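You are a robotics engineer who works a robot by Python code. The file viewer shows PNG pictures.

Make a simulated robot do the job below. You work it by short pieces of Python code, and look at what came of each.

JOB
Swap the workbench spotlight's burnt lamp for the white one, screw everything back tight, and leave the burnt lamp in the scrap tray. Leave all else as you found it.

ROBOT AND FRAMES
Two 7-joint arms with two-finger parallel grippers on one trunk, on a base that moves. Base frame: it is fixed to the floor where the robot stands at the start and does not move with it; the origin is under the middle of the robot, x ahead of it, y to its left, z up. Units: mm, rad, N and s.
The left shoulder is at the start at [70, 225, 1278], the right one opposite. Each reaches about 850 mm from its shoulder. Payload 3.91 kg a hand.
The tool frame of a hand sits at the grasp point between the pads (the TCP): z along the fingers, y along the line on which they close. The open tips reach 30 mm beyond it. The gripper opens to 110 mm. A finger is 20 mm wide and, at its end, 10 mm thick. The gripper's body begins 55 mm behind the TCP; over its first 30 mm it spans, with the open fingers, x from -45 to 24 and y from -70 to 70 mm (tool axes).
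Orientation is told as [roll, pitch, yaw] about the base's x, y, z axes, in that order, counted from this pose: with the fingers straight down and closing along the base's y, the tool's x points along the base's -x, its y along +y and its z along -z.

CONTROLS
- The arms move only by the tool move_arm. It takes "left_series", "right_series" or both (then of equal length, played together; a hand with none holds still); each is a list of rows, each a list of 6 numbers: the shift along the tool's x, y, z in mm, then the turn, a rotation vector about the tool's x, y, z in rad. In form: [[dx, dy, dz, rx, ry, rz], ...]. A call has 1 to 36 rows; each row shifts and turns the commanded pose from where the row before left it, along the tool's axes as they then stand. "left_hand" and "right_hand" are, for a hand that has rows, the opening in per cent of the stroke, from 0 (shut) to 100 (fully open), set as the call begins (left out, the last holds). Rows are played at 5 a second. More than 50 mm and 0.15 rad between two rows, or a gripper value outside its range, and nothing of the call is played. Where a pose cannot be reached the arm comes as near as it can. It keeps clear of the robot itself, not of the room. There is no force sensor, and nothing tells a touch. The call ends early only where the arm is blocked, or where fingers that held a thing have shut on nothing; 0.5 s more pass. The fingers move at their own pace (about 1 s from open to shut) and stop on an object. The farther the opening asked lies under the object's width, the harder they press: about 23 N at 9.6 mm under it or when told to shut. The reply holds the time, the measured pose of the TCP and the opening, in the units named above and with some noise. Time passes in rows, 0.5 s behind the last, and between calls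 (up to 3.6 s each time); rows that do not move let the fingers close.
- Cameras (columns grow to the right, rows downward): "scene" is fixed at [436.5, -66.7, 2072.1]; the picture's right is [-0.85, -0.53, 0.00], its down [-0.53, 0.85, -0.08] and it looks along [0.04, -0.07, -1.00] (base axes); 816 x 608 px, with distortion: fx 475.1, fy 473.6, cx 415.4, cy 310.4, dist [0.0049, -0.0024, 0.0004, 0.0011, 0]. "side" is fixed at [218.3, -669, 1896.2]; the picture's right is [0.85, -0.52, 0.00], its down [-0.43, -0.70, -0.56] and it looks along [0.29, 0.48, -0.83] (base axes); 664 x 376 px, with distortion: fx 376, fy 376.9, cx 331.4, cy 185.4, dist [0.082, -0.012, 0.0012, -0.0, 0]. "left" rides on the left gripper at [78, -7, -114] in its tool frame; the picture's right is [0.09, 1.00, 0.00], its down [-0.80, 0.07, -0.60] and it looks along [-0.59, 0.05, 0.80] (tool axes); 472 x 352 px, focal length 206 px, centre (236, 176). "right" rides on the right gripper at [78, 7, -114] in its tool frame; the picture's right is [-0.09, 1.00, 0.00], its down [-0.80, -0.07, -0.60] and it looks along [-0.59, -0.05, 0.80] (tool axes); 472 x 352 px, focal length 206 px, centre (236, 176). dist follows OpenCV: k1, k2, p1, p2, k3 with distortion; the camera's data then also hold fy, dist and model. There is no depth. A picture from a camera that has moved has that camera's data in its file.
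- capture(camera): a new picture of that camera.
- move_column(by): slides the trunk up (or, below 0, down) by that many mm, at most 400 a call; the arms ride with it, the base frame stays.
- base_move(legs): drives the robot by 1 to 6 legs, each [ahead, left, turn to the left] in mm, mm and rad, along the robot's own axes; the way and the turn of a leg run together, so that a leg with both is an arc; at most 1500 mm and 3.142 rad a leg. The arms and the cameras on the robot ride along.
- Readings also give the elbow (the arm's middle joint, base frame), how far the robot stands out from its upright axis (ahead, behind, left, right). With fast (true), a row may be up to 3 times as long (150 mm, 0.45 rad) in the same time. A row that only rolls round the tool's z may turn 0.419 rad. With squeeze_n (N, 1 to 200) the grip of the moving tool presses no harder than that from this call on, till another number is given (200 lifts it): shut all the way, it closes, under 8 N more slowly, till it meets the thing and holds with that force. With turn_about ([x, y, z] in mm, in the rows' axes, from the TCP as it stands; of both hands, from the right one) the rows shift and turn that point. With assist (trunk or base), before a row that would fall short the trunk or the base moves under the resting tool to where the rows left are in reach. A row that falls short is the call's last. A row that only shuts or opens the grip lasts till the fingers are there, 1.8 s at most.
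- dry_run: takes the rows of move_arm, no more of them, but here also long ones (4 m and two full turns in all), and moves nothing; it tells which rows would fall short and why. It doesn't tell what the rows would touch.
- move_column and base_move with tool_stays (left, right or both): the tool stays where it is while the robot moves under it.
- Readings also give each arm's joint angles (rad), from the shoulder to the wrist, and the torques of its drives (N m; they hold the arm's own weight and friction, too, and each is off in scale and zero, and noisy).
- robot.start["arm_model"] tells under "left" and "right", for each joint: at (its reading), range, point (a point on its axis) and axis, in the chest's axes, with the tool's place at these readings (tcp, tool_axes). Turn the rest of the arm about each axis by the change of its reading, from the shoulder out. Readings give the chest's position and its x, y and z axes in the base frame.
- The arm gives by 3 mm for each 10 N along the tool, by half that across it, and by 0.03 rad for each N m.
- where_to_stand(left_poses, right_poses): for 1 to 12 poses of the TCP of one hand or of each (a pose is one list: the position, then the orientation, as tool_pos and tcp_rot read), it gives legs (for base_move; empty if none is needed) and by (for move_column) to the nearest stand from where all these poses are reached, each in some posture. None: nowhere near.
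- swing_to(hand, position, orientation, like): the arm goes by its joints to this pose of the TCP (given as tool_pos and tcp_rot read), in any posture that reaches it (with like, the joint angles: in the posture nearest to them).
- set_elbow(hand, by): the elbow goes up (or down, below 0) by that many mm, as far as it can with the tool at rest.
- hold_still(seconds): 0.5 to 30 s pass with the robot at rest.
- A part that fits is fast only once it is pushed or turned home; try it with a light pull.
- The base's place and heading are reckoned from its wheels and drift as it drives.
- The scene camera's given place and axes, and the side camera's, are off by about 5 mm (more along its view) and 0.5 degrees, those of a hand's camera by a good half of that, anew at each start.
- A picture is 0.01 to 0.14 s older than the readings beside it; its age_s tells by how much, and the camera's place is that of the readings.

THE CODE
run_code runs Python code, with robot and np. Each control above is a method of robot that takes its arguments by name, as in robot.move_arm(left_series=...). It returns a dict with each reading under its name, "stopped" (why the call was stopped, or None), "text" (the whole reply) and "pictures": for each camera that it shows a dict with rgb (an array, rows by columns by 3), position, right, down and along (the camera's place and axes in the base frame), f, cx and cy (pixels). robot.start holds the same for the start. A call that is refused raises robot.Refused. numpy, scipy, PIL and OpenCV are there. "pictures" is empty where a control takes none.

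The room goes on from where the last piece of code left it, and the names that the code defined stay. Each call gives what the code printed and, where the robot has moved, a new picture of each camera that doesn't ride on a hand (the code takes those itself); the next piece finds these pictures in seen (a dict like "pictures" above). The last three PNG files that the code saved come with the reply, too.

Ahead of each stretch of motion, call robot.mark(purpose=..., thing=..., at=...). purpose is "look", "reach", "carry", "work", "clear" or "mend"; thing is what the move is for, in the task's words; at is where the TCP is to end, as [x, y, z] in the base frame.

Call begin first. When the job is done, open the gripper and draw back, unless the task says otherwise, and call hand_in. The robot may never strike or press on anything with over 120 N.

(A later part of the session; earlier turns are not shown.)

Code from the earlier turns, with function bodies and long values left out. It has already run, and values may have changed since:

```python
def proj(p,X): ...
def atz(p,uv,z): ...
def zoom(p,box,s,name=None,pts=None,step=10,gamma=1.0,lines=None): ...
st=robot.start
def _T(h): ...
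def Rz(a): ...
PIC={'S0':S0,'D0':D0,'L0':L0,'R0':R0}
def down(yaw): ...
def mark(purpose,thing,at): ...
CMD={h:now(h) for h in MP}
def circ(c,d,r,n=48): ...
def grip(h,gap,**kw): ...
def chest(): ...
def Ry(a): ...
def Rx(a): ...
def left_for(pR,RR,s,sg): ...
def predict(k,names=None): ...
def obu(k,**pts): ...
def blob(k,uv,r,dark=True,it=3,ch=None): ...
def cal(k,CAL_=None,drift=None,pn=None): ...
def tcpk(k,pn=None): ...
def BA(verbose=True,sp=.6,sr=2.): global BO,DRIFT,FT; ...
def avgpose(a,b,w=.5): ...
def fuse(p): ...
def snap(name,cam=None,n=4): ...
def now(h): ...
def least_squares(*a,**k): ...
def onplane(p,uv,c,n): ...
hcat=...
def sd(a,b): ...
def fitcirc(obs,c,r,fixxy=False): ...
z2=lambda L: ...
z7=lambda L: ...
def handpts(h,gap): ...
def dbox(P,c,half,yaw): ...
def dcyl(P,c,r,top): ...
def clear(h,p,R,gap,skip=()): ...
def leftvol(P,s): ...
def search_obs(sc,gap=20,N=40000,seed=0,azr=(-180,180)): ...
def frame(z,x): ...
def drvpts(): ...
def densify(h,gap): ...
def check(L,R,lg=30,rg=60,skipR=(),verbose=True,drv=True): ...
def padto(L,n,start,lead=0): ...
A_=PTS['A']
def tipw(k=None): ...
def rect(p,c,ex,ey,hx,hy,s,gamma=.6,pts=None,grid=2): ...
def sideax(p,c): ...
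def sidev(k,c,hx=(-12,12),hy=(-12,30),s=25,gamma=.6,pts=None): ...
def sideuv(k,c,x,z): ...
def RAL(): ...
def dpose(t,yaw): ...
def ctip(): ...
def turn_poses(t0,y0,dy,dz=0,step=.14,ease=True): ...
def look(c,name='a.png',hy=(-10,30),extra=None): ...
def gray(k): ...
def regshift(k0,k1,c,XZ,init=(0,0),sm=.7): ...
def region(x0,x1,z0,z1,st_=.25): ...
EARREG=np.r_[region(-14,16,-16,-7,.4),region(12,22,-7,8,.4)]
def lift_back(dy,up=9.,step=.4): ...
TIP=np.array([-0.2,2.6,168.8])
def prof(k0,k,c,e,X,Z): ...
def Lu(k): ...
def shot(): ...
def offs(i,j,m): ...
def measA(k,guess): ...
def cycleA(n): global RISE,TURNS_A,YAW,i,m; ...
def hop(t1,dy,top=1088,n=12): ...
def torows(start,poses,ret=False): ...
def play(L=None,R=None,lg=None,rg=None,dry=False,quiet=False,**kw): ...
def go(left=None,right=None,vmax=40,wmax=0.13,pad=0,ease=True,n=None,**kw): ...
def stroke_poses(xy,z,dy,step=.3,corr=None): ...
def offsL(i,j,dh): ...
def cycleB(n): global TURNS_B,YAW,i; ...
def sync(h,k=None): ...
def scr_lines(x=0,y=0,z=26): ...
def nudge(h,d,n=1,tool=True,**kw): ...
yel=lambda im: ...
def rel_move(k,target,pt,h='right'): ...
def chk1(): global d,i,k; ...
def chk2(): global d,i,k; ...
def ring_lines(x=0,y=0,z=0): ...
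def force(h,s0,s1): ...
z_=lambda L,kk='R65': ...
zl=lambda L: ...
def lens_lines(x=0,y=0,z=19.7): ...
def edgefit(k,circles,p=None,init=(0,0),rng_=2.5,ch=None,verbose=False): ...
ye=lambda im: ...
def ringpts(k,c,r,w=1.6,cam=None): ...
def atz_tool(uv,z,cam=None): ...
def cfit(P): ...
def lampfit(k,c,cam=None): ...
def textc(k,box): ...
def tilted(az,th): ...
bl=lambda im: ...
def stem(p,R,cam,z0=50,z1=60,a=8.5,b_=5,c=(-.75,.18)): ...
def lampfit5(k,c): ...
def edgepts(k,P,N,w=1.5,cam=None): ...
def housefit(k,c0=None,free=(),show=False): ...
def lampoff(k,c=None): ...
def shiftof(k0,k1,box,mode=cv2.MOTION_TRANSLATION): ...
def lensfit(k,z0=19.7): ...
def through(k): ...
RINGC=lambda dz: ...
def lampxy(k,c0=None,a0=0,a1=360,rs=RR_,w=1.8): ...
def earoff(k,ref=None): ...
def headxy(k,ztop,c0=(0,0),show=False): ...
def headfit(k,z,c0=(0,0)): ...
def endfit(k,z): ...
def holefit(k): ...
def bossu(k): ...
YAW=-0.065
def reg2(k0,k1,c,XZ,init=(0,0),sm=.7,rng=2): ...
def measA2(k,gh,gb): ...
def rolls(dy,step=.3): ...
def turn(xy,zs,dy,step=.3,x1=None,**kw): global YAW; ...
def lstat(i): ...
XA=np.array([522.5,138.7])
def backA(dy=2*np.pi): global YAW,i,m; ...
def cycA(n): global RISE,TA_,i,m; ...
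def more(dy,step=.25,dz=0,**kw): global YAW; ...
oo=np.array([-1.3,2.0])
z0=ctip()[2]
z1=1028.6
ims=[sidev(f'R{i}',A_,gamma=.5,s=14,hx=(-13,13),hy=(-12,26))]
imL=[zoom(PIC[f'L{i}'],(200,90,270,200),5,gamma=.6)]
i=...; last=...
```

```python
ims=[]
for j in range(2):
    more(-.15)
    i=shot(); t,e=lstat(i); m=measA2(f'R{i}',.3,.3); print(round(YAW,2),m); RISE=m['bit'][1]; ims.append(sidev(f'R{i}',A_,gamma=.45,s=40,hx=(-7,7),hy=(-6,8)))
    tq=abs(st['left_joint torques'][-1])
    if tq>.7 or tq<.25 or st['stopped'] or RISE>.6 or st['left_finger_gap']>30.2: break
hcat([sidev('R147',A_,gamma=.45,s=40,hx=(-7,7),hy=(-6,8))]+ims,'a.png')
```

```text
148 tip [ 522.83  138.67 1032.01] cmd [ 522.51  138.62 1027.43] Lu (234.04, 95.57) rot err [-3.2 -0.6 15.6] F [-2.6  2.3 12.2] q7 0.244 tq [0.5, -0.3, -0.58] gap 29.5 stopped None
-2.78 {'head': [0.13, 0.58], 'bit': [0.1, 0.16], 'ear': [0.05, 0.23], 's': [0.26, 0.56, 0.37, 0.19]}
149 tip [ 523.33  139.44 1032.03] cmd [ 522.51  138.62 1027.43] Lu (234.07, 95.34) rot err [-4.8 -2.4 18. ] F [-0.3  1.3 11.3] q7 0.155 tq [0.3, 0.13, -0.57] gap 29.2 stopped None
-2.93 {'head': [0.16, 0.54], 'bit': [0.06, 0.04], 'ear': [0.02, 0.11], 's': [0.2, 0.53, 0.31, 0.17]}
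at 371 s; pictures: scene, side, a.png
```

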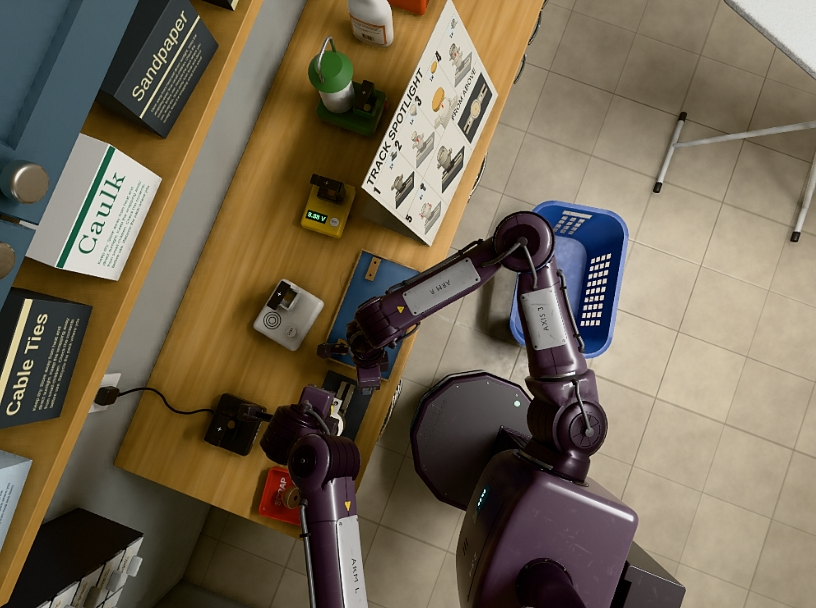

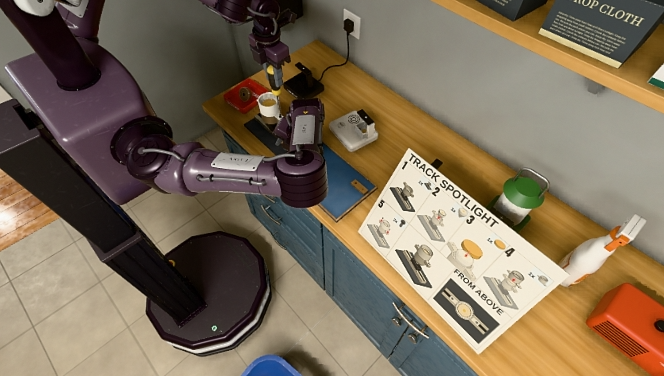

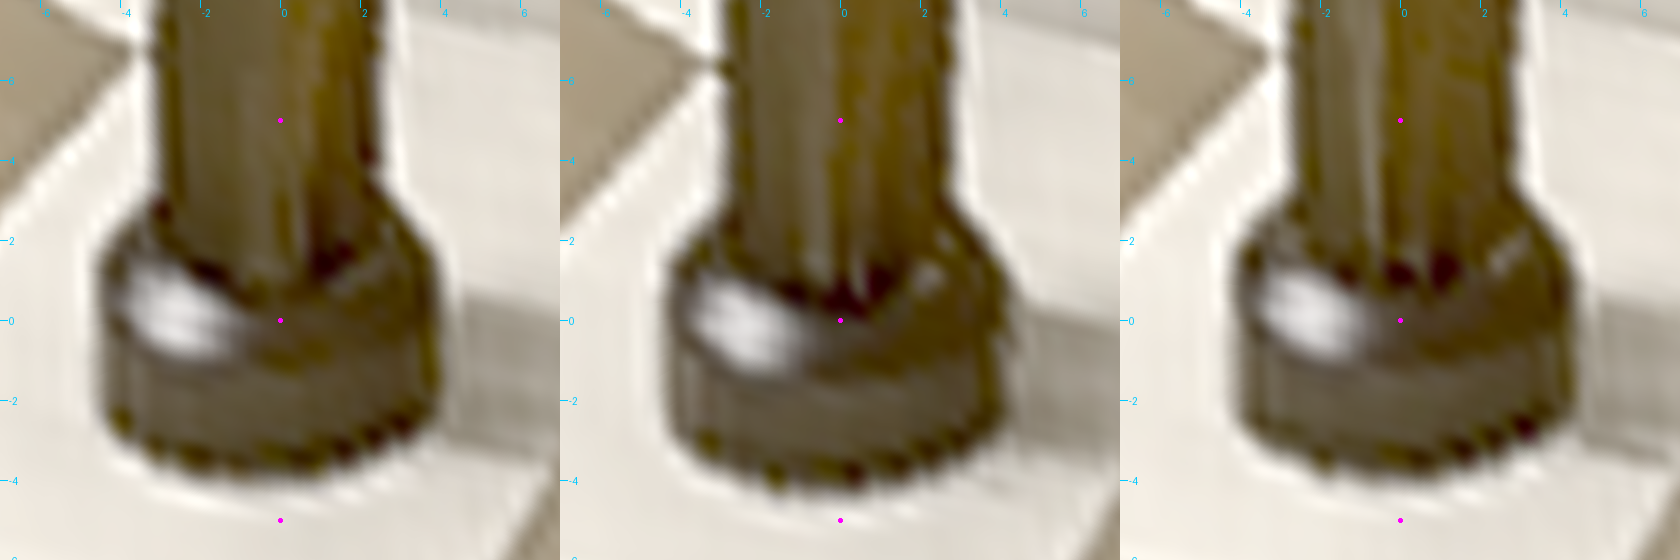

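```python
ims=[]
for k,dz in (('R11',0),('R12',0),('R16',.5),('R18',1.3),('R26',4.05),('R129',3),('R142',0)):
    ims.append(sidev(k,A_+[0,0,dz],gamma=.45,s=26,hx=(-5.5,5),hy=(-5.5,5),pts=[]))
hcat(ims,'a.png')
HR=np.array([p for p in region(-6,5,-5.5,2.5,.2) if abs(p[0]+.5)>2.9 or p[1]<-.6]); 
for k,g in (('R12',0),('R13',0),('R14',0),('R15',.5),('R16',.5),('R17',1.3),('R18',1.3)):
    e,_=regshift('R11',k,A_,EARREG); h,s=regshift('R11',k,A_,HR,e+[0,g]); print(k,(h-e).round(2),round(s,2))
HT=region(-6,5,-1,5,.2)
for k,g in (('R16',.5),('R18',1.3),('R20',2.1),('R22',2.9),('R24',3.7),('R26',4.05)):
    e,_=regshift('R11',k,A_,EARREG); h,s=regshift('R11',k,A_,HT,e+[0,g]); print('top',k,(h-e).round(2),round(s,2))
for k,g in [('R137',.8),('R139',.3),('R140',.1)]+[(f'R{j}',0) for j in range(142,150)]:
    e,_=regshift('R141',k,A_,EARREG); h,s=regshift('R141',k,A_,HR+[.5,.3],e+[0,g]); print(k,(h-e).round(2),round(s,2))
```

```text
R12 [-0.01 -0.01] 0.09
R13 [-0.02  0.16] 0.11
R14 [0.05 0.14] 0.1
R15 [-0.01  0.51] 0.12
R16 [0.03 0.43] 0.12
R17 [0.1  0.74] 0.32
R18 [0.05 0.69] 0.33
top R16 [0.05 0.46] 0.19
top R18 [0.02 1.22] 0.23
top R20 [0.11 1.97] 0.39
top R22 [-0.05  2.86] 0.35
top R24 [-0.13  3.77] 0.64
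top R26 [-0.06  4.07] 0.36
R137 [0.08 0.61] 0.18
R139 [0.03 0.23] 0.08
R140 [0.01 0.16] 0.08
R142 [0.02 0.01] 0.07
R143 [-0.03  0.03] 0.07
R144 [0.02 0.09] 0.07
R145 [0.01 0.08] 0.08
R146 [0.01 0.09] 0.08
R147 [ 0.05 -0.01] 0.06
R148 [0.02 0.09] 0.09
R149 [0.07 0.01] 0.07
at 371 s; pictures: a.png
```

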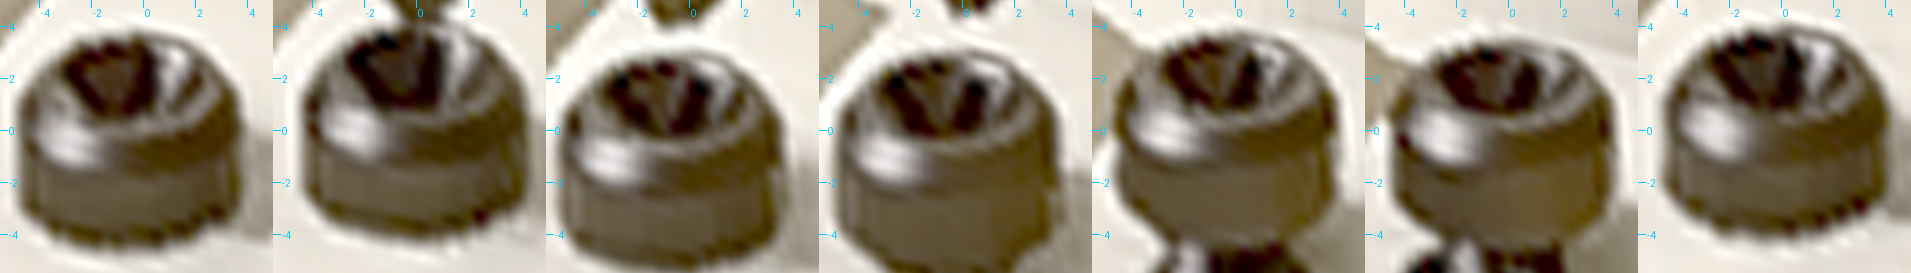

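```python
p,R=CMD['left']; save=(CMD['left'],YAW)
P0=[(p+[0,0,3],R@Rz(-.025)),(p+[0,0,12],R@Rz(-.025))]
CMD['left']=P0[-1]; YAW+=.025; dy=0.2-YAW
t1=np.array([502.0,240.4,1046.]); P1=hop(t1,dy,n=23); CMD['left'],YAW=save
P_=P0+P1
o=check(P_,[CMD['right']]*len(P_),rg=18)
ok=play(L=P_,dry=True)
if ok and o[:,0].min()>30:
    mark('reach','screw',P_[-1][0])
    play(L=P_); YAW=0.2
    i=shot(); lstat(i); print(measA2(f'R{i}',.3,.3))
    def lz(k,zh):
        p,R=tcpk(k); t=p+R@TIP
        return zoom(PIC[k],(222,84,248,110),16,gamma=1.0,lines=[proj(cal(k),circ([t[0],t[1],zh],[0,0,1],4.35))])
    hcat([lz('L38',1038),lz('L37',1037.5),lz('L130',1038),lz(f'L{i}',1038)],'a.png')
    hcat([sidev(k,A_,gamma=.5,s=20,hx=(-16,16),hy=(-20,12)) for k in ('R11',f'R{i}')],'b.png')
```

```text
hand-hand [61, 67, 70, 76, 84, 93, 102, 109, 115, 122, 130, 134, 137, 141, 145, 149, 154, 159, 163, 164, 163, 161, 156, 151, 150]
driver-right [46, 49, 50, 50, 50, 50, 50, 52, 57, 62, 69, 76, 83, 91, 98, 106, 114, 122, 129, 134, 137, 137, 137, 135, 134]
driver-room [-5, 4, 7, 14, 15, 15, 15, 15, 15, 16, 17, 17, 17, 17, 17, 17, 17, 16, 15, 15, 15, 15, 15, 14, 11]
left-room [98, 107, 110, 117, 125, 134, 142, 148, 153, 155, 156, 156, 156, 156, 156, 156, 156, 154, 152, 147, 140, 132, 123, 117, 114]
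right-room [31, 31, 31, 31, 31, 31, 31, 31, 31, 31, 31, 31, 31, 31, 31, 31, 31, 31, 31, 31, 31, 31, 31, 31, 31]
25 every row is in reach
t 376.2 stopped None chest [58.2, 121.3, 1276.9]
left [503.0, 241.7, 1216.0] [0.0, 0.004, 0.197] gap 29.2 q [2.424, 0.199, -2.028, 1.609, -1.295, 0.82, 2.899] tq [14.55, 3.97, 5.82, -6.03, 0.06, -0.01, -0.07]
   left cam-derived [ 502.57  241.7  1215.32] [0.001 0.004 0.197] err [0.59 1.33 0.54] [ 0.3  3.6 -3. ] mrad
150 tip [ 501.94  241.68 1046.53] cmd [ 501.96  240.3  1045.98] Lu (234.34, 93.0) rot err [ 0.3  3.6 -3. ] F [-0.1  1.7  2.3] q7 2.899 tq [0.06, -0.01, -0.07] gap 29.2 stopped None
{'head': [0.22, 0.64], 'bit': [1.34, 1.23], 'ear': [0.16, 0.3], 's': [0.23, 0.52, 1.22, 0.17]}
at 376 s; pictures: scene, side, a.png, b.png
```

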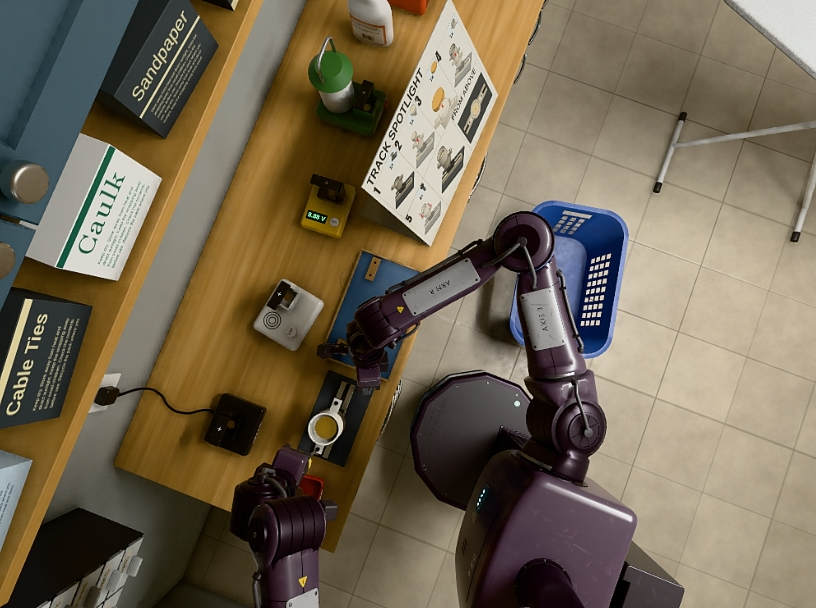

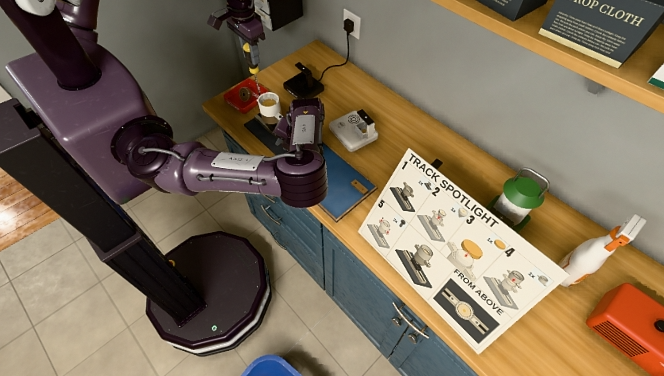

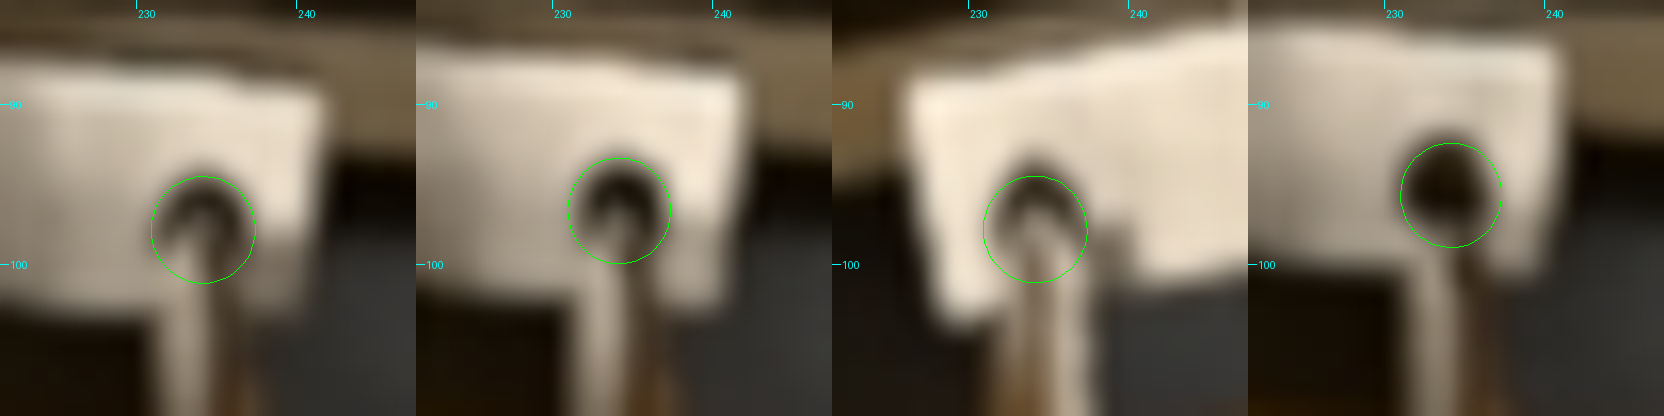

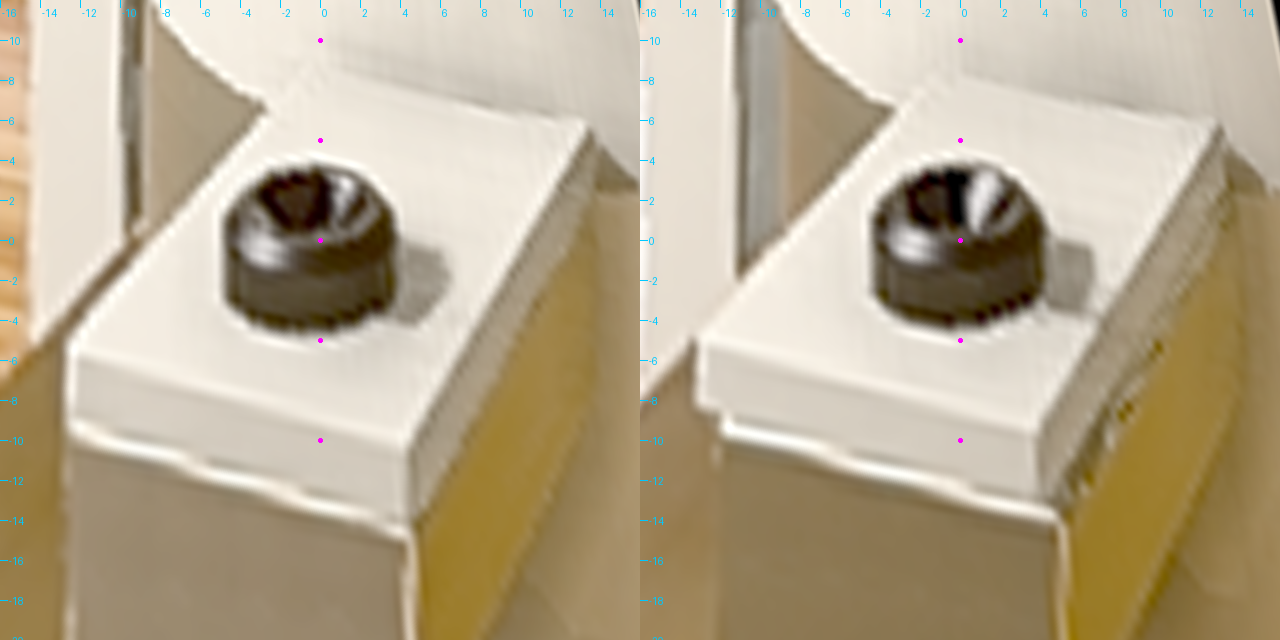

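```python
t0=ctip(); R=down(YAW); x1=t0[:2]+[-.2,-.1]; sL0=st
mark('work','screw',np.r_[x1,1201])
play(L=[(np.r_[x1,z]-R@TIP,R) for z in (1041.5,1037,1034.6)],quiet=True)
i=shot(); t,e=lstat(i); ims=[lz(f'L{i}',1038)]; ZB=[t[2]]
XB=np.array([501.8,240.6])
if t[2]<1037.2 and abs(Lu(f'L{i}')[0]-234.3)<.7:
    r=turn(XB,[1033.4],-2*np.pi,x1=ctip()[:2],quiet=True); TB_=1
    i=shot(); t,e=lstat(i); ims.append(lz(f'L{i}',1037.2)); ZB.append(t[2])
hcat(ims,'a.png')
```

```text
151 tip [ 501.01  240.03 1035.91] cmd [ 501.78  240.15 1034.58] Lu (234.34, 95.46) rot err [-0.8  9.3 -6.4] F [-1.1 -0.3  3.5] q7 2.909 tq [0.06, -0.23, -0.04] gap 29.2 stopped None
152 tip [ 500.78  240.14 1036.24] cmd [ 501.8   240.56 1033.38] Lu (234.31, 95.35) rot err [ -3.8   1.9 -12.9] F [-2.7 -3.1  4.4] q7 -3.016 tq [-0.22, -0.32, -0.05] gap 29.2 stopped None
at 382 s; pictures: scene, side, a.png
```

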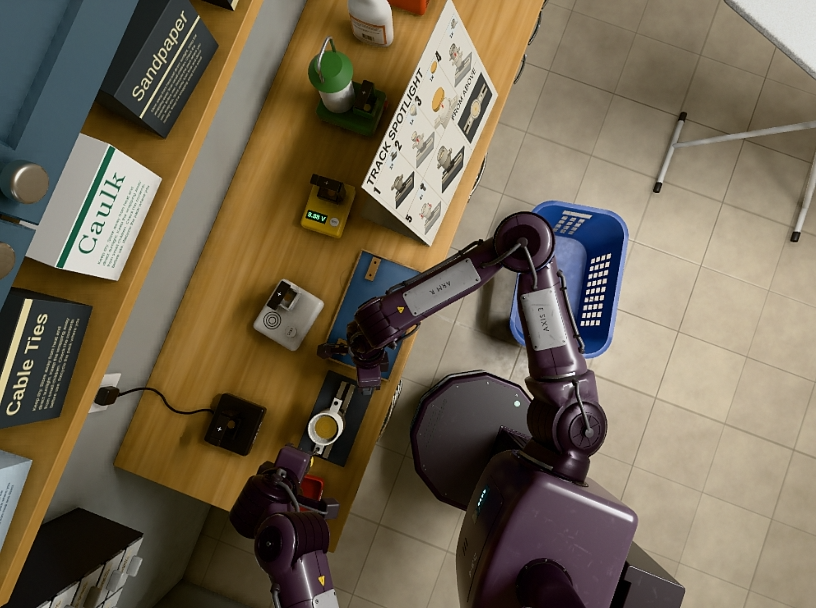

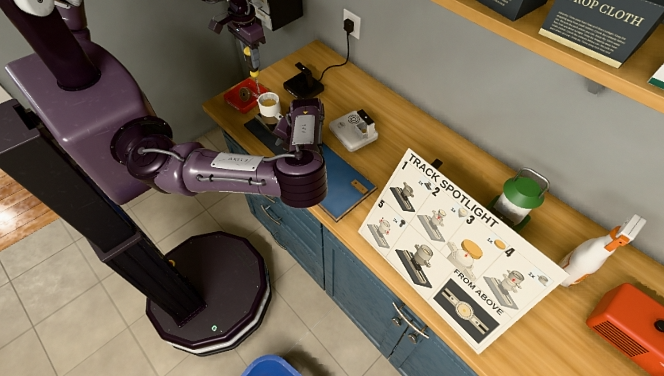

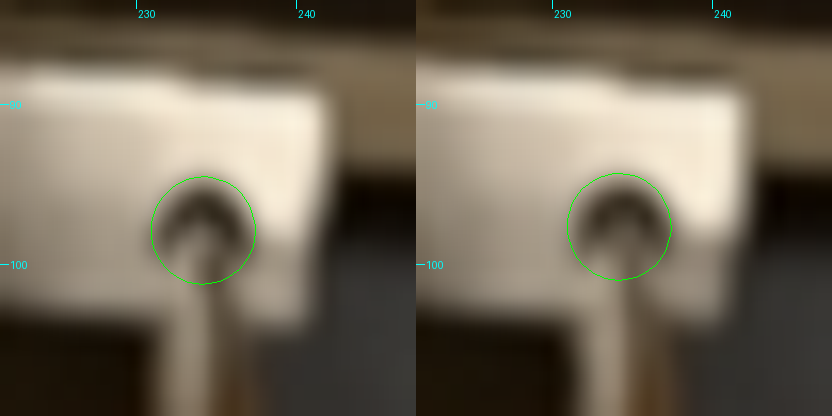

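```python
def backB(dy=2*np.pi):
    global i,YAW
    r=play(lift_back(dy,up=8.5),quiet=True); YAW+=dy; i=shot(); t,e=lstat(i); p,R=tcpk(f'L{i-1}'); t0=p+R@TIP
    o=offsL(i,i-1,t[2]-t0[2]); o2=t[:2]-[501.1,240.4]; print('offset',o.round(2),o2.round(2)); return .7*o+.3*o2
def cycB(n):
    global i,TB_
    ims=[]
    for it in range(n):
        o=backB(); ims.append(lz(f'L{i}',1038-.8*TB_))
        if np.linalg.norm(o)>3.3 or st['stopped']: print('hold'); break
        z0=ctip()[2]; z1=1033.4-.8*TB_
        r=turn(XB,[z0+(z1-z0)*b for b in (.2,.65,1)],-2*np.pi,x1=ctip()[:2]-o*.8,quiet=True); TB_+=1
        i=shot(); t,e=lstat(i); ZB.append(t[2]); ims.append(lz(f'L{i}',1038-.8*TB_))
        if r['stopped'] or abs(Lu(f'L{i}')[0]-234.3)>1 or t[2]>1037.6-.8*TB_ or abs(st['left_joint torques'][-1])>.16: print('hold2'); break
    hcat([im.resize((312,312)) for im in ims],'a.png'); print(np.round(ZB,1))
cycB(3)
```

```text
153 tip [ 502.46  242.02 1041.65] cmd [ 501.8   240.57 1041.88] Lu (234.73, 93.16) rot err [ 6.4  1.9 -1.6] F [-0.  -0.5 -0.9] q7 2.896 tq [-0.04, -0.07, 0.03] gap 29.2 stopped None
offset [ 1.47 -0.28] [1.36 1.62]
154 tip [ 500.9   240.85 1034.65] cmd [ 501.8   240.56 1032.58] Lu (234.36, 95.23) rot err [-4.1  0.6 -5.2] F [-0.7 -2.5  4.4] q7 -3.016 tq [-0.11, 0.07, -0.05] gap 29.2 stopped None
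155 tip [ 501.24  241.2  1041.82] cmd [ 501.8   240.57 1041.08] Lu (234.98, 93.62) rot err [-1.9  0.8 -7.5] F [-0.2  0.1  0.1] q7 2.894 tq [0.06, -0.06, 0.03] gap 29.2 stopped None
offset [ 0.38 -0.78] [0.14 0.8 ]
156 tip [ 501.7   240.42 1033.73] cmd [ 501.8   240.56 1031.78] Lu (234.42, 95.14) rot err [  1.3   5.7 -11.1] F [-0.9 -3.6  3.8] q7 -3.018 tq [-0.31, 0.01, -0.06] gap 29.2 stopped None
157 tip [ 500.92  241.69 1040.43] cmd [ 501.8   240.57 1040.28] Lu (234.47, 93.45) rot err [ 3.7  6.  -7. ] F [ 0.6 -0.2 -0.7] q7 2.896 tq [-0.04, 0.11, -0.05] gap 29.2 stopped None
offset [0.44 0.02] [-0.18  1.29]
158 tip [ 501.4   240.32 1032.91] cmd [ 501.8   240.56 1030.98] Lu (234.41, 95.0) rot err [ -3.7  -0.3 -10.6] F [-1.5 -3.4  4.6] q7 -3.023 tq [-0.3, -0.1, -0.05] gap 29.2 stopped None
[1035.9 1036.2 1034.6 1033.7 1032.9]
at 411 s; pictures: scene, side, a.png
```

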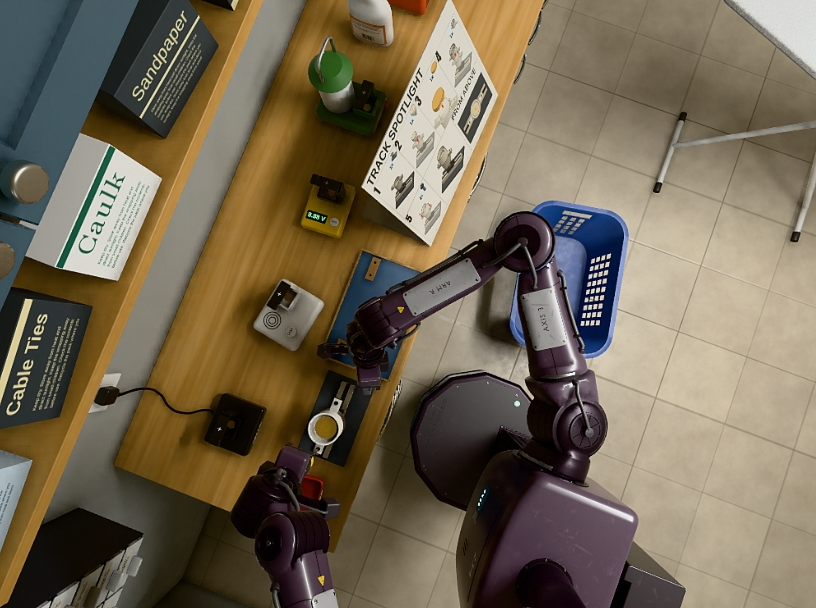

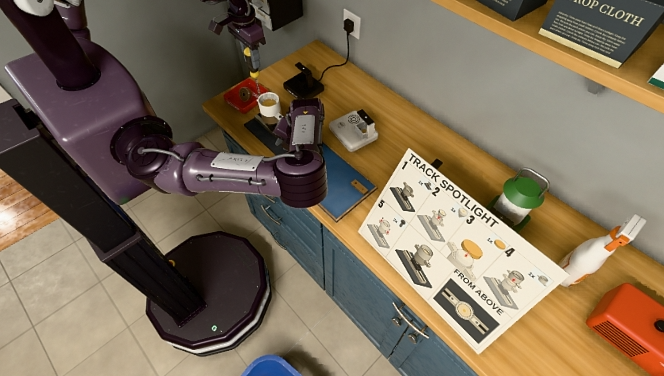

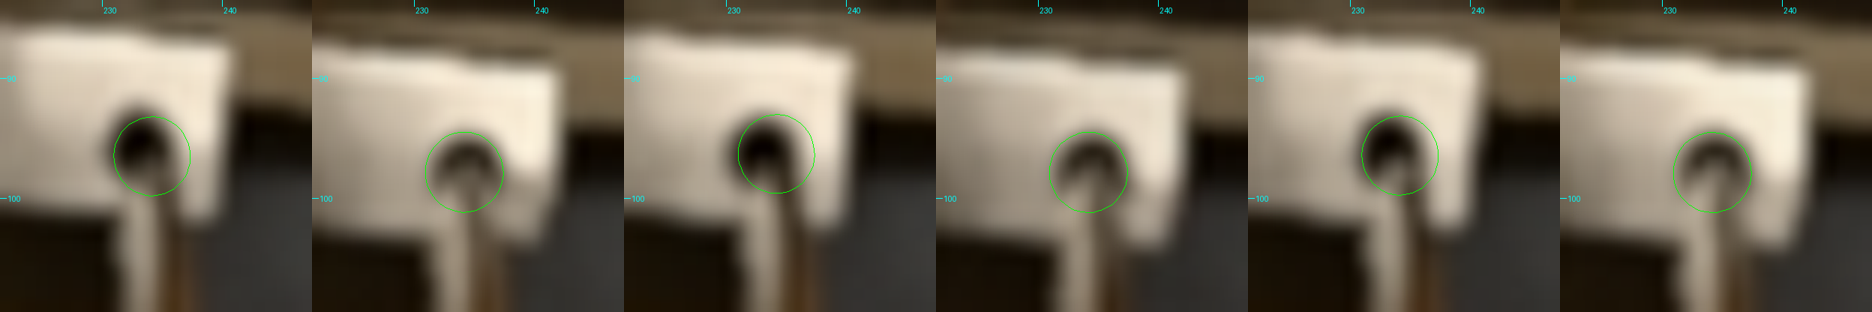

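```python
def headoff(k,zh):
    p,R=tcpk(k); t=p+R@TIP; uv=proj(cal(k),np.array([t[0],t[1],zh]))[0]
    u=blob(k,uv-[.5,.7],3.6); X=atz(cal(k),u+[0,.55],zh); return (t-X)[:2]
print([headoff(k,z).round(2) for k,z in (('L153',1037.2),('L155',1036.4),('L157',1035.6),('L150',1038),('L142',1034),('L138',1034.8))])
def backB(dy,zh):
    global i,YAW
    r=play(lift_back(dy,up=8.5),quiet=True); YAW+=dy; i=shot(); t,e=lstat(i)
    o=headoff(f'L{i}',zh); o2=t[:2]-[501.2,240.4]; print('offset',o.round(2),o2.round(2)); return .65*o+.35*o2,np.linalg.norm(o-o2)
o,dis=backB(2*np.pi,1034.8); ims=[lz(f'L{i}',1034.8)]; TQB=[]
if np.linalg.norm(o)<3.3 and dis<2:
    z0=ctip()[2]; z1=1029.6
    r=turn(XB,[z0+(z1-z0)*b for b in (.2,.65,1)],-4.9,x1=ctip()[:2]-o*.7,quiet=True)
    for dy in (0,-.7,-(2*np.pi-5.6)):
        if dy: more(dy)
        i=shot(); t,e=lstat(i); ims.append(lz(f'L{i}',1034)); TQB.append((round(YAW,2),st['left_joint torques'][-1]))
        if abs(st['left_joint torques'][-1])>.3 or st['stopped'] or t[2]>1033.6: break
hcat(ims,'a.png'); print(TQB)
```

```text
[array([-0.31,  1.22]), array([-1.37,  0.97]), array([-0.44,  1.15]), array([-0.51,  0.25]), array([-2.26,  1.36]), array([-0.06,  1.03])]
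159 tip [ 501.22  242.84 1040.48] cmd [ 501.8   240.57 1039.48] Lu (235.15, 93.69) rot err [ 4.7  5.2 -9.3] F [ 0.1 -0.5 -0. ] q7 2.892 tq [-0.08, -0.07, 0.03] gap 29.2 stopped None
offset [-1.01  1.24] [0.02 2.44]
160 tip [ 501.49  242.21 1032.14] cmd [ 501.8   240.56 1029.58] Lu (234.25, 95.03) rot err [-4.9  1.1 -5.3] F [-1.2 -1.2  6.2] q7 -1.805 tq [0.0, -0.1, -0.04] gap 29.2 stopped None
161 tip [ 501.91  241.15 1032.16] cmd [ 501.8   240.56 1029.58] Lu (234.17, 94.68) rot err [ 1.   1.5 -5.6] F [-1.7 -0.7  7.7] q7 -2.485 tq [0.12, -0.21, 0.05] gap 29.2 stopped None
162 tip [ 501.78  239.89 1031.58] cmd [ 501.8   240.56 1029.58] Lu (234.56, 95.08) rot err [-4.9  0.8 -3.9] F [-1.1 -2.3  4.9] q7 -3.016 tq [-0.1, 0.02, -0.09] gap 29.2 stopped None
[(-4.7, -0.04), (-5.4, 0.05), (-6.08, -0.09)]
at 422 s; pictures: scene, side, a.png
```

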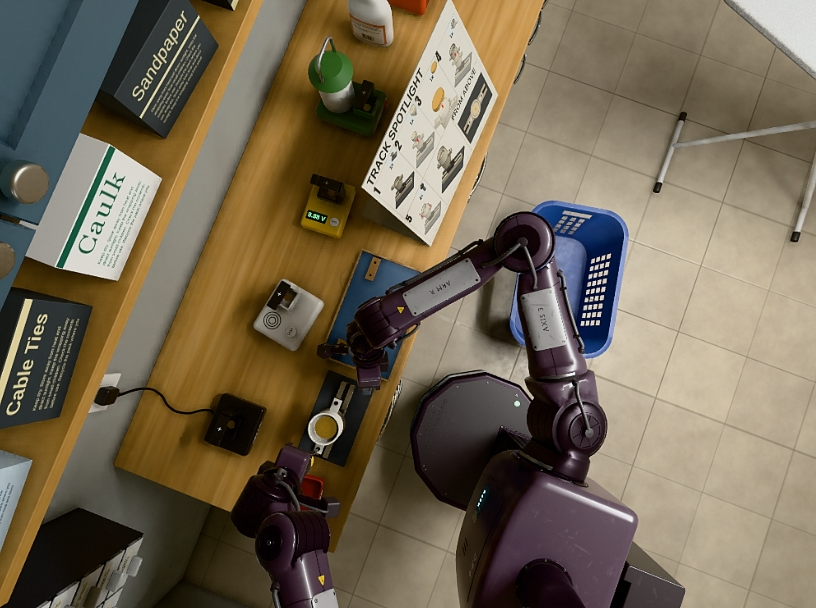

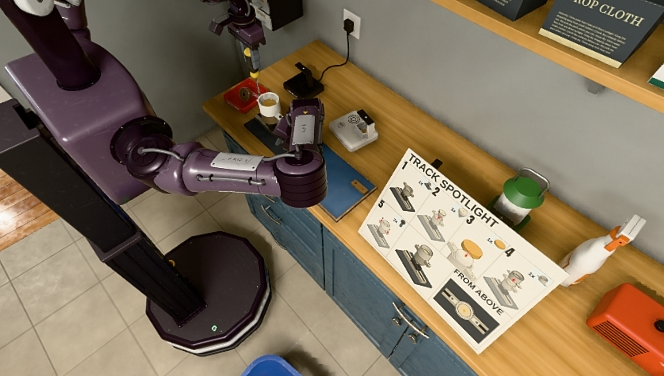

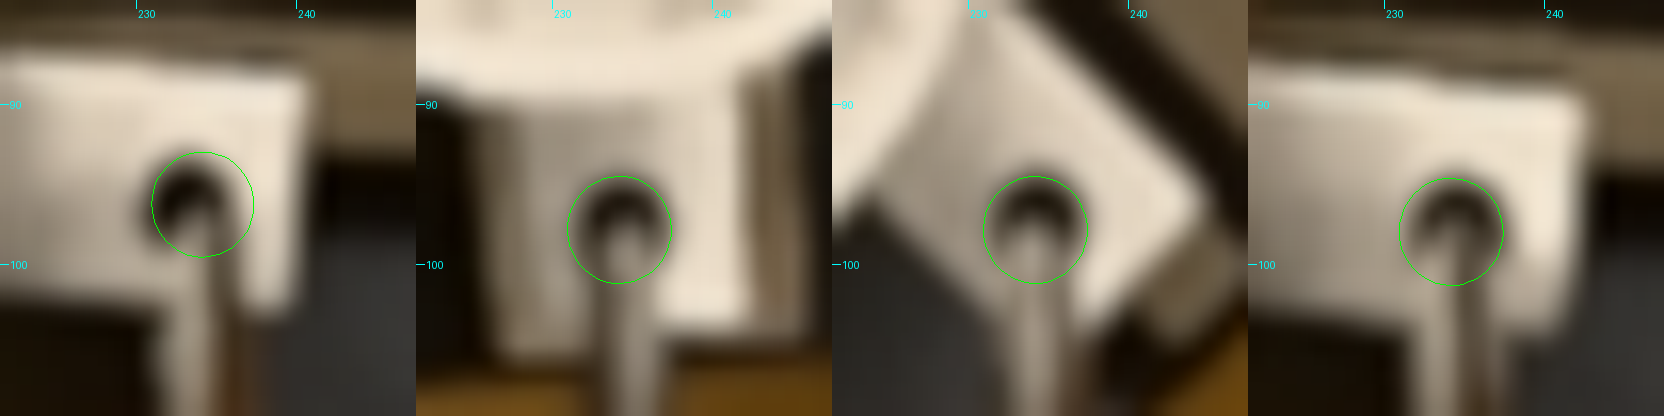

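```python
o,dis=backB(1.5*np.pi,1034); ims=[lz(f'L{i}',1034)]; TQB=[]; Y0=YAW
if np.linalg.norm(o)<3.3 and dis<2:
    z0=ctip()[2]; z1=1027.5
    r=turn(XB,[z0+(z1-z0)*b for b in (.15,.55,.85,1)],-.5,step=.25,x1=ctip()[:2]-o*.7,quiet=True)
    for dy in (0,-.35,-.3,-.2):
        if dy: more(dy,step=.18)
        i=shot(); t,e=lstat(i); ims.append(lz(f'L{i}',1034)); TQB.append((round(Y0-YAW,2),st['left_joint torques'][-1],round(float(e[2])*1000,1)))
        if abs(st['left_joint torques'][-1])>.6 or st['stopped'] or t[2]>1033.2: break
hcat([im.resize((312,312)) for im in ims],'a.png'); print(TQB)
```

```text
163 tip [ 502.47  241.9  1038.11] cmd [ 501.8   240.57 1038.08] Lu (235.72, 94.99) rot err [ 3.5  4.4 -3.8] F [-0.  -0.8 -0.2] q7 1.353 tq [-0.11, -0.09, 0.04] gap 29.2 stopped None
offset [-0.52  2.53] [1.27 1.5 ]
[]
at 426 s; pictures: scene, side, a.png
```

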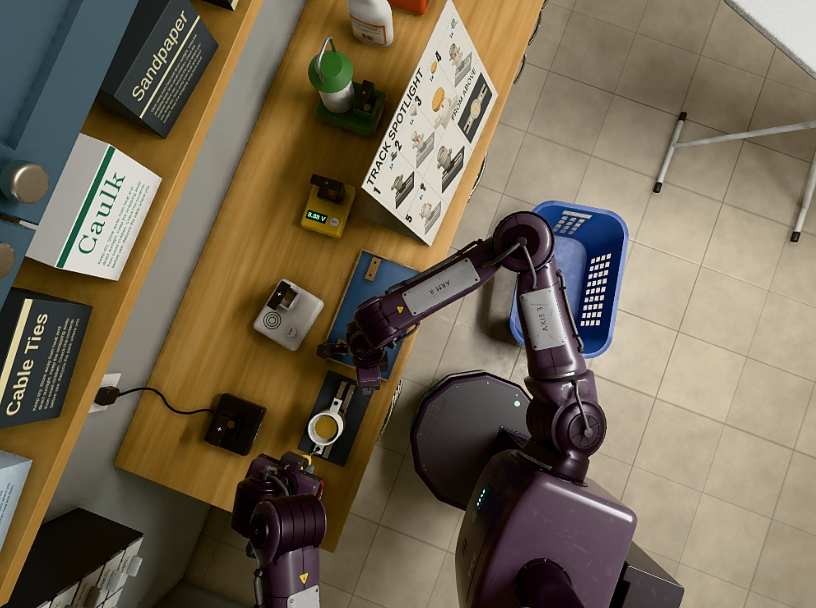

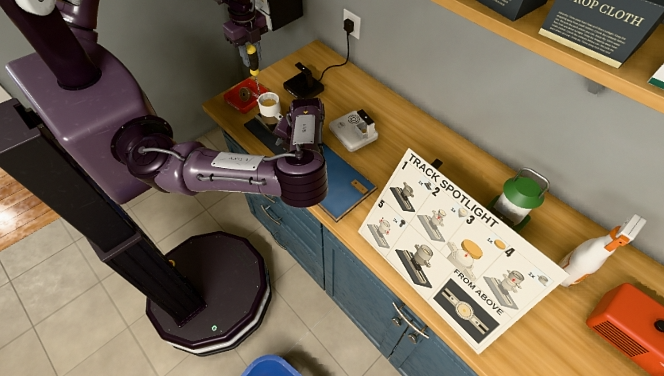

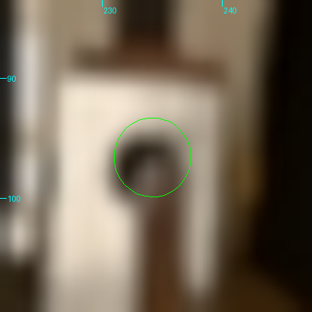

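```python
o=np.array([.6,1.85]); ims=[]
z0=ctip()[2]; z1=1027.5
r=turn(XB,[z0+(z1-z0)*b for b in (.15,.55,.85,1)],-.5,step=.25,x1=ctip()[:2]-o*.75,quiet=True)
for dy in (0,-.35,-.3,-.2):
    if dy: more(dy,step=.18)
    i=shot(); t,e=lstat(i); ims.append(lz(f'L{i}',1034)); TQB.append((round(Y0-YAW,2),st['left_joint torques'][-1],round(float(e[2])*1000,1)))
    if abs(st['left_joint torques'][-1])>.6 or st['stopped'] or t[2]>1033.2: break
hcat([im.resize((312,312)) for im in ims],'a.png'); print(TQB)
```

```text
164 tip [ 501.14  241.24 1031.41] cmd [ 501.8   240.56 1027.48] Lu (235.72, 94.79) rot err [0.8 5.4 1. ] F [-1.6  0.2 12.1] q7 0.913 tq [0.21, -0.26, -0.27] gap 29.2 stopped None
165 tip [ 502.28  241.32 1032.3 ] cmd [ 501.8   240.56 1027.48] Lu (234.8, 95.24) rot err [ 1.4  4.  10.5] F [-3.7  0.2  9.9] q7 0.602 tq [0.37, -0.65, -0.47] gap 29.2 stopped None
166 tip [ 502.65  241.29 1031.93] cmd [ 501.8   240.56 1027.48] Lu (234.36, 95.78) rot err [ 4.1 -0.4 12.1] F [-2.   0.7  9.5] q7 0.349 tq [0.38, -0.23, -0.62] gap 29.1 stopped None
[(0.5, -0.27, 1.0), (0.85, -0.47, 10.5), (1.15, -0.62, 12.1)]
at 429 s; pictures: scene, side, a.png
```

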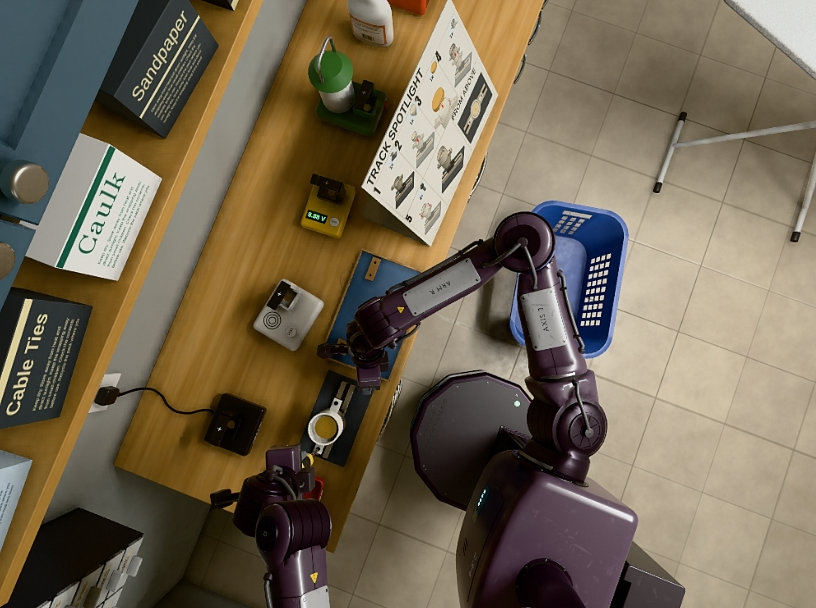

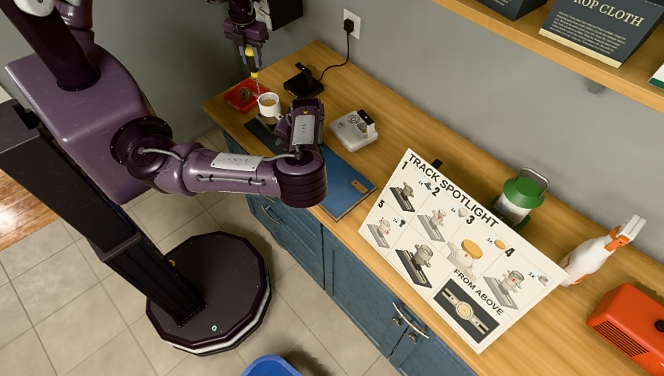

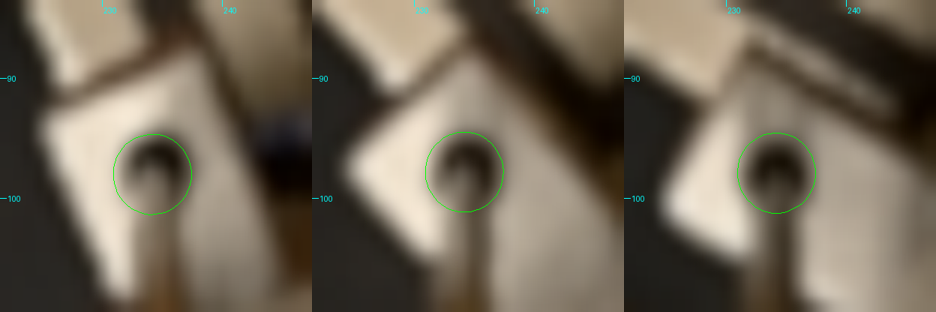

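```python
ims=[]
for dy,dz in ((-.18,-.8),(-.17,0)):
    more(dy,step=.18,dz=dz)
    i=shot(); t,e=lstat(i); ims.append(zoom(PIC[f'L{i}'],(200,85,270,200),6,gamma=.6)); TQB.append((round(Y0-YAW,2),st['left_joint torques'][-1],round(float(e[2])*1000,1)))
    if abs(st['left_joint torques'][-1])>.8 or abs(st['left_joint torques'][-1])<.5 or st['stopped'] or t[2]>1033.2: break
hcat(ims,'a.png'); print(TQB,YAW)
```

```text
167 tip [ 502.54  241.3  1031.81] cmd [ 501.8   240.56 1026.68] Lu (234.37, 95.85) rot err [ 1.7 -2.4 19.2] F [-1.9  2.  12.3] q7 0.197 tq [0.64, -0.14, -0.68] gap 29.1 stopped None
168 tip [ 502.15  241.07 1032.57] cmd [ 501.8   240.56 1026.68] Lu (234.37, 96.13) rot err [ 1.  -1.4 16.4] F [-1.6  1.4 11.5] q7 0.016 tq [0.49, -0.12, -0.79] gap 29.1 stopped None
[(0.5, -0.27, 1.0), (0.85, -0.47, 10.5), (1.15, -0.62, 12.1), (1.33, -0.68, 19.2), (1.5, -0.79, 16.4)] -2.8707963267948973
at 430 s; pictures: scene, side, a.png
```

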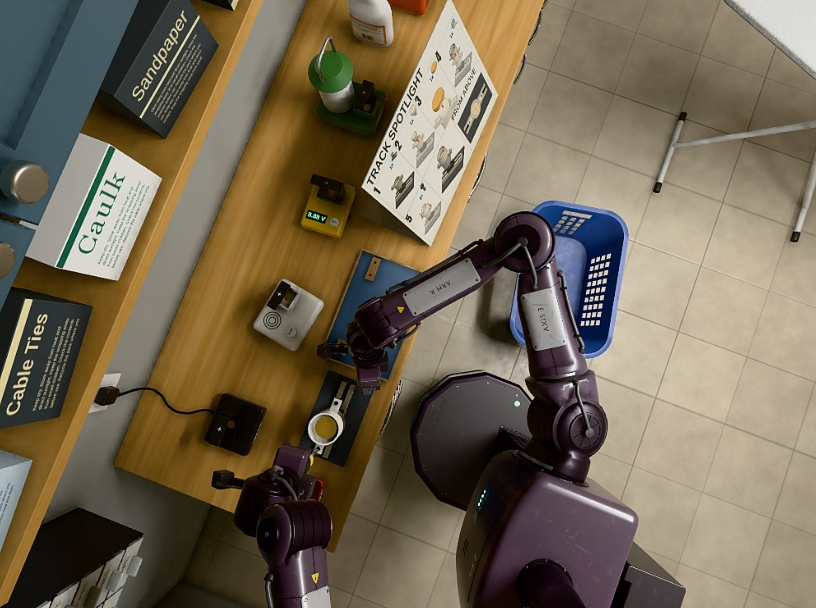

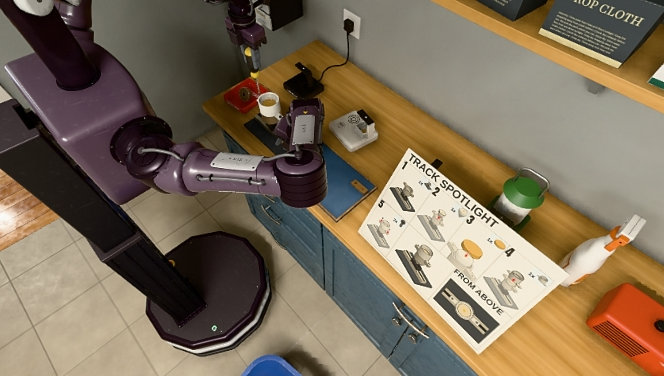

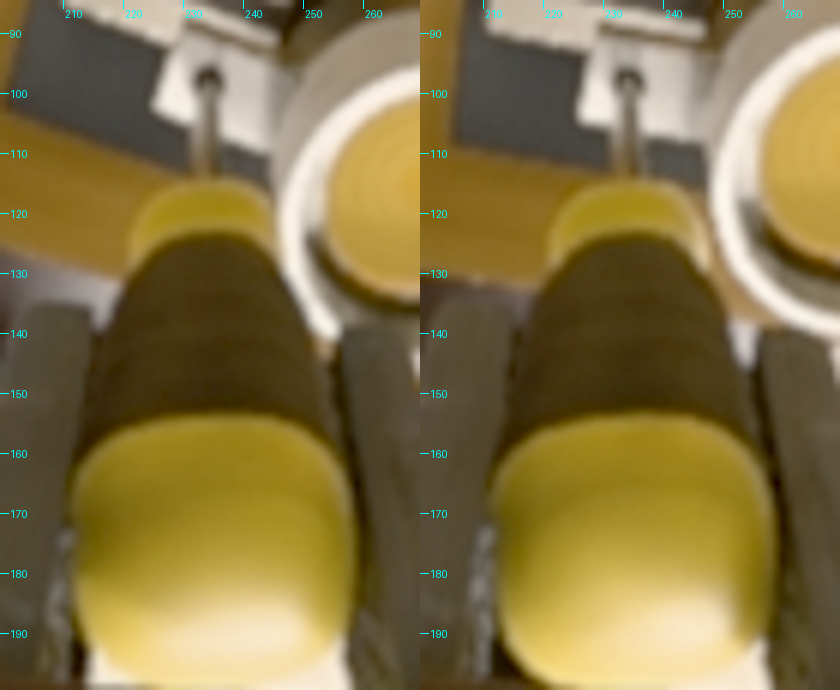

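```python
p,R=CMD['left']; save=(CMD['left'],YAW)
P0=[(p+[0,0,4],R@Rz(-.025)),(p+[0,0,14],R@Rz(-.025))]
CMD['left']=P0[-1]; YAW+=.025; dy=-2.905-YAW
t1=np.array([522.5,138.7,1040.]); P1=hop(t1,dy,n=12); CMD['left'],YAW=save
P_=P0+P1
o=check(P_,[CMD['right']]*len(P_),rg=18)
mark('reach','screw',P_[-1][0])
play(L=P_,quiet=True); YAW=-2.905
i=shot(); t,e=lstat(i); sL0=st; m=measA2(f'R{i}',.3,6); print(m)
print('offset',headoff(f'L{i}',1034).round(2),(t[:2]-[522.4,139]).round(2),m['bit'][0]-m['head'][0])
hcat([lz(f'L{i}',1034),sidev(f'R{i}',A_,gamma=.5,s=14,hx=(-10,10),hy=(-8,22))],'a.png')
```

```text
hand-hand [143, 147, 150, 158, 164, 159, 146, 134, 123, 112, 99, 83, 72, 67]
driver-right [129, 132, 135, 138, 135, 123, 106, 90, 74, 60, 51, 50, 50, 49]
driver-room [-5, 5, 12, 15, 15, 15, 17, 17, 17, 15, 15, 15, 11, 5]
left-room [98, 108, 115, 129, 145, 154, 156, 156, 156, 154, 145, 128, 114, 108]
right-room [31, 31, 31, 31, 31, 31, 31, 31, 31, 31, 31, 31, 31, 31]
169 tip [ 520.08  139.83 1040.35] cmd [ 522.46  138.58 1040.03] Lu (235.0, 93.0) rot err [  3.    5.1 -10.5] F [-0.7 -1.4 -3.6] q7 -0.003 tq [0.09, 0.06, -0.03] gap 29.1 stopped None
{'head': [0.1, 0.59], 'bit': [-2.91, 7.86], 'ear': [0.08, 0.27], 's': [0.14, 0.53, 0.31, 0.16]}
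offset [-1.92  0.51] [-2.32  0.83] -3.0100000000000002
at 433 s; pictures: scene, side, a.png
```

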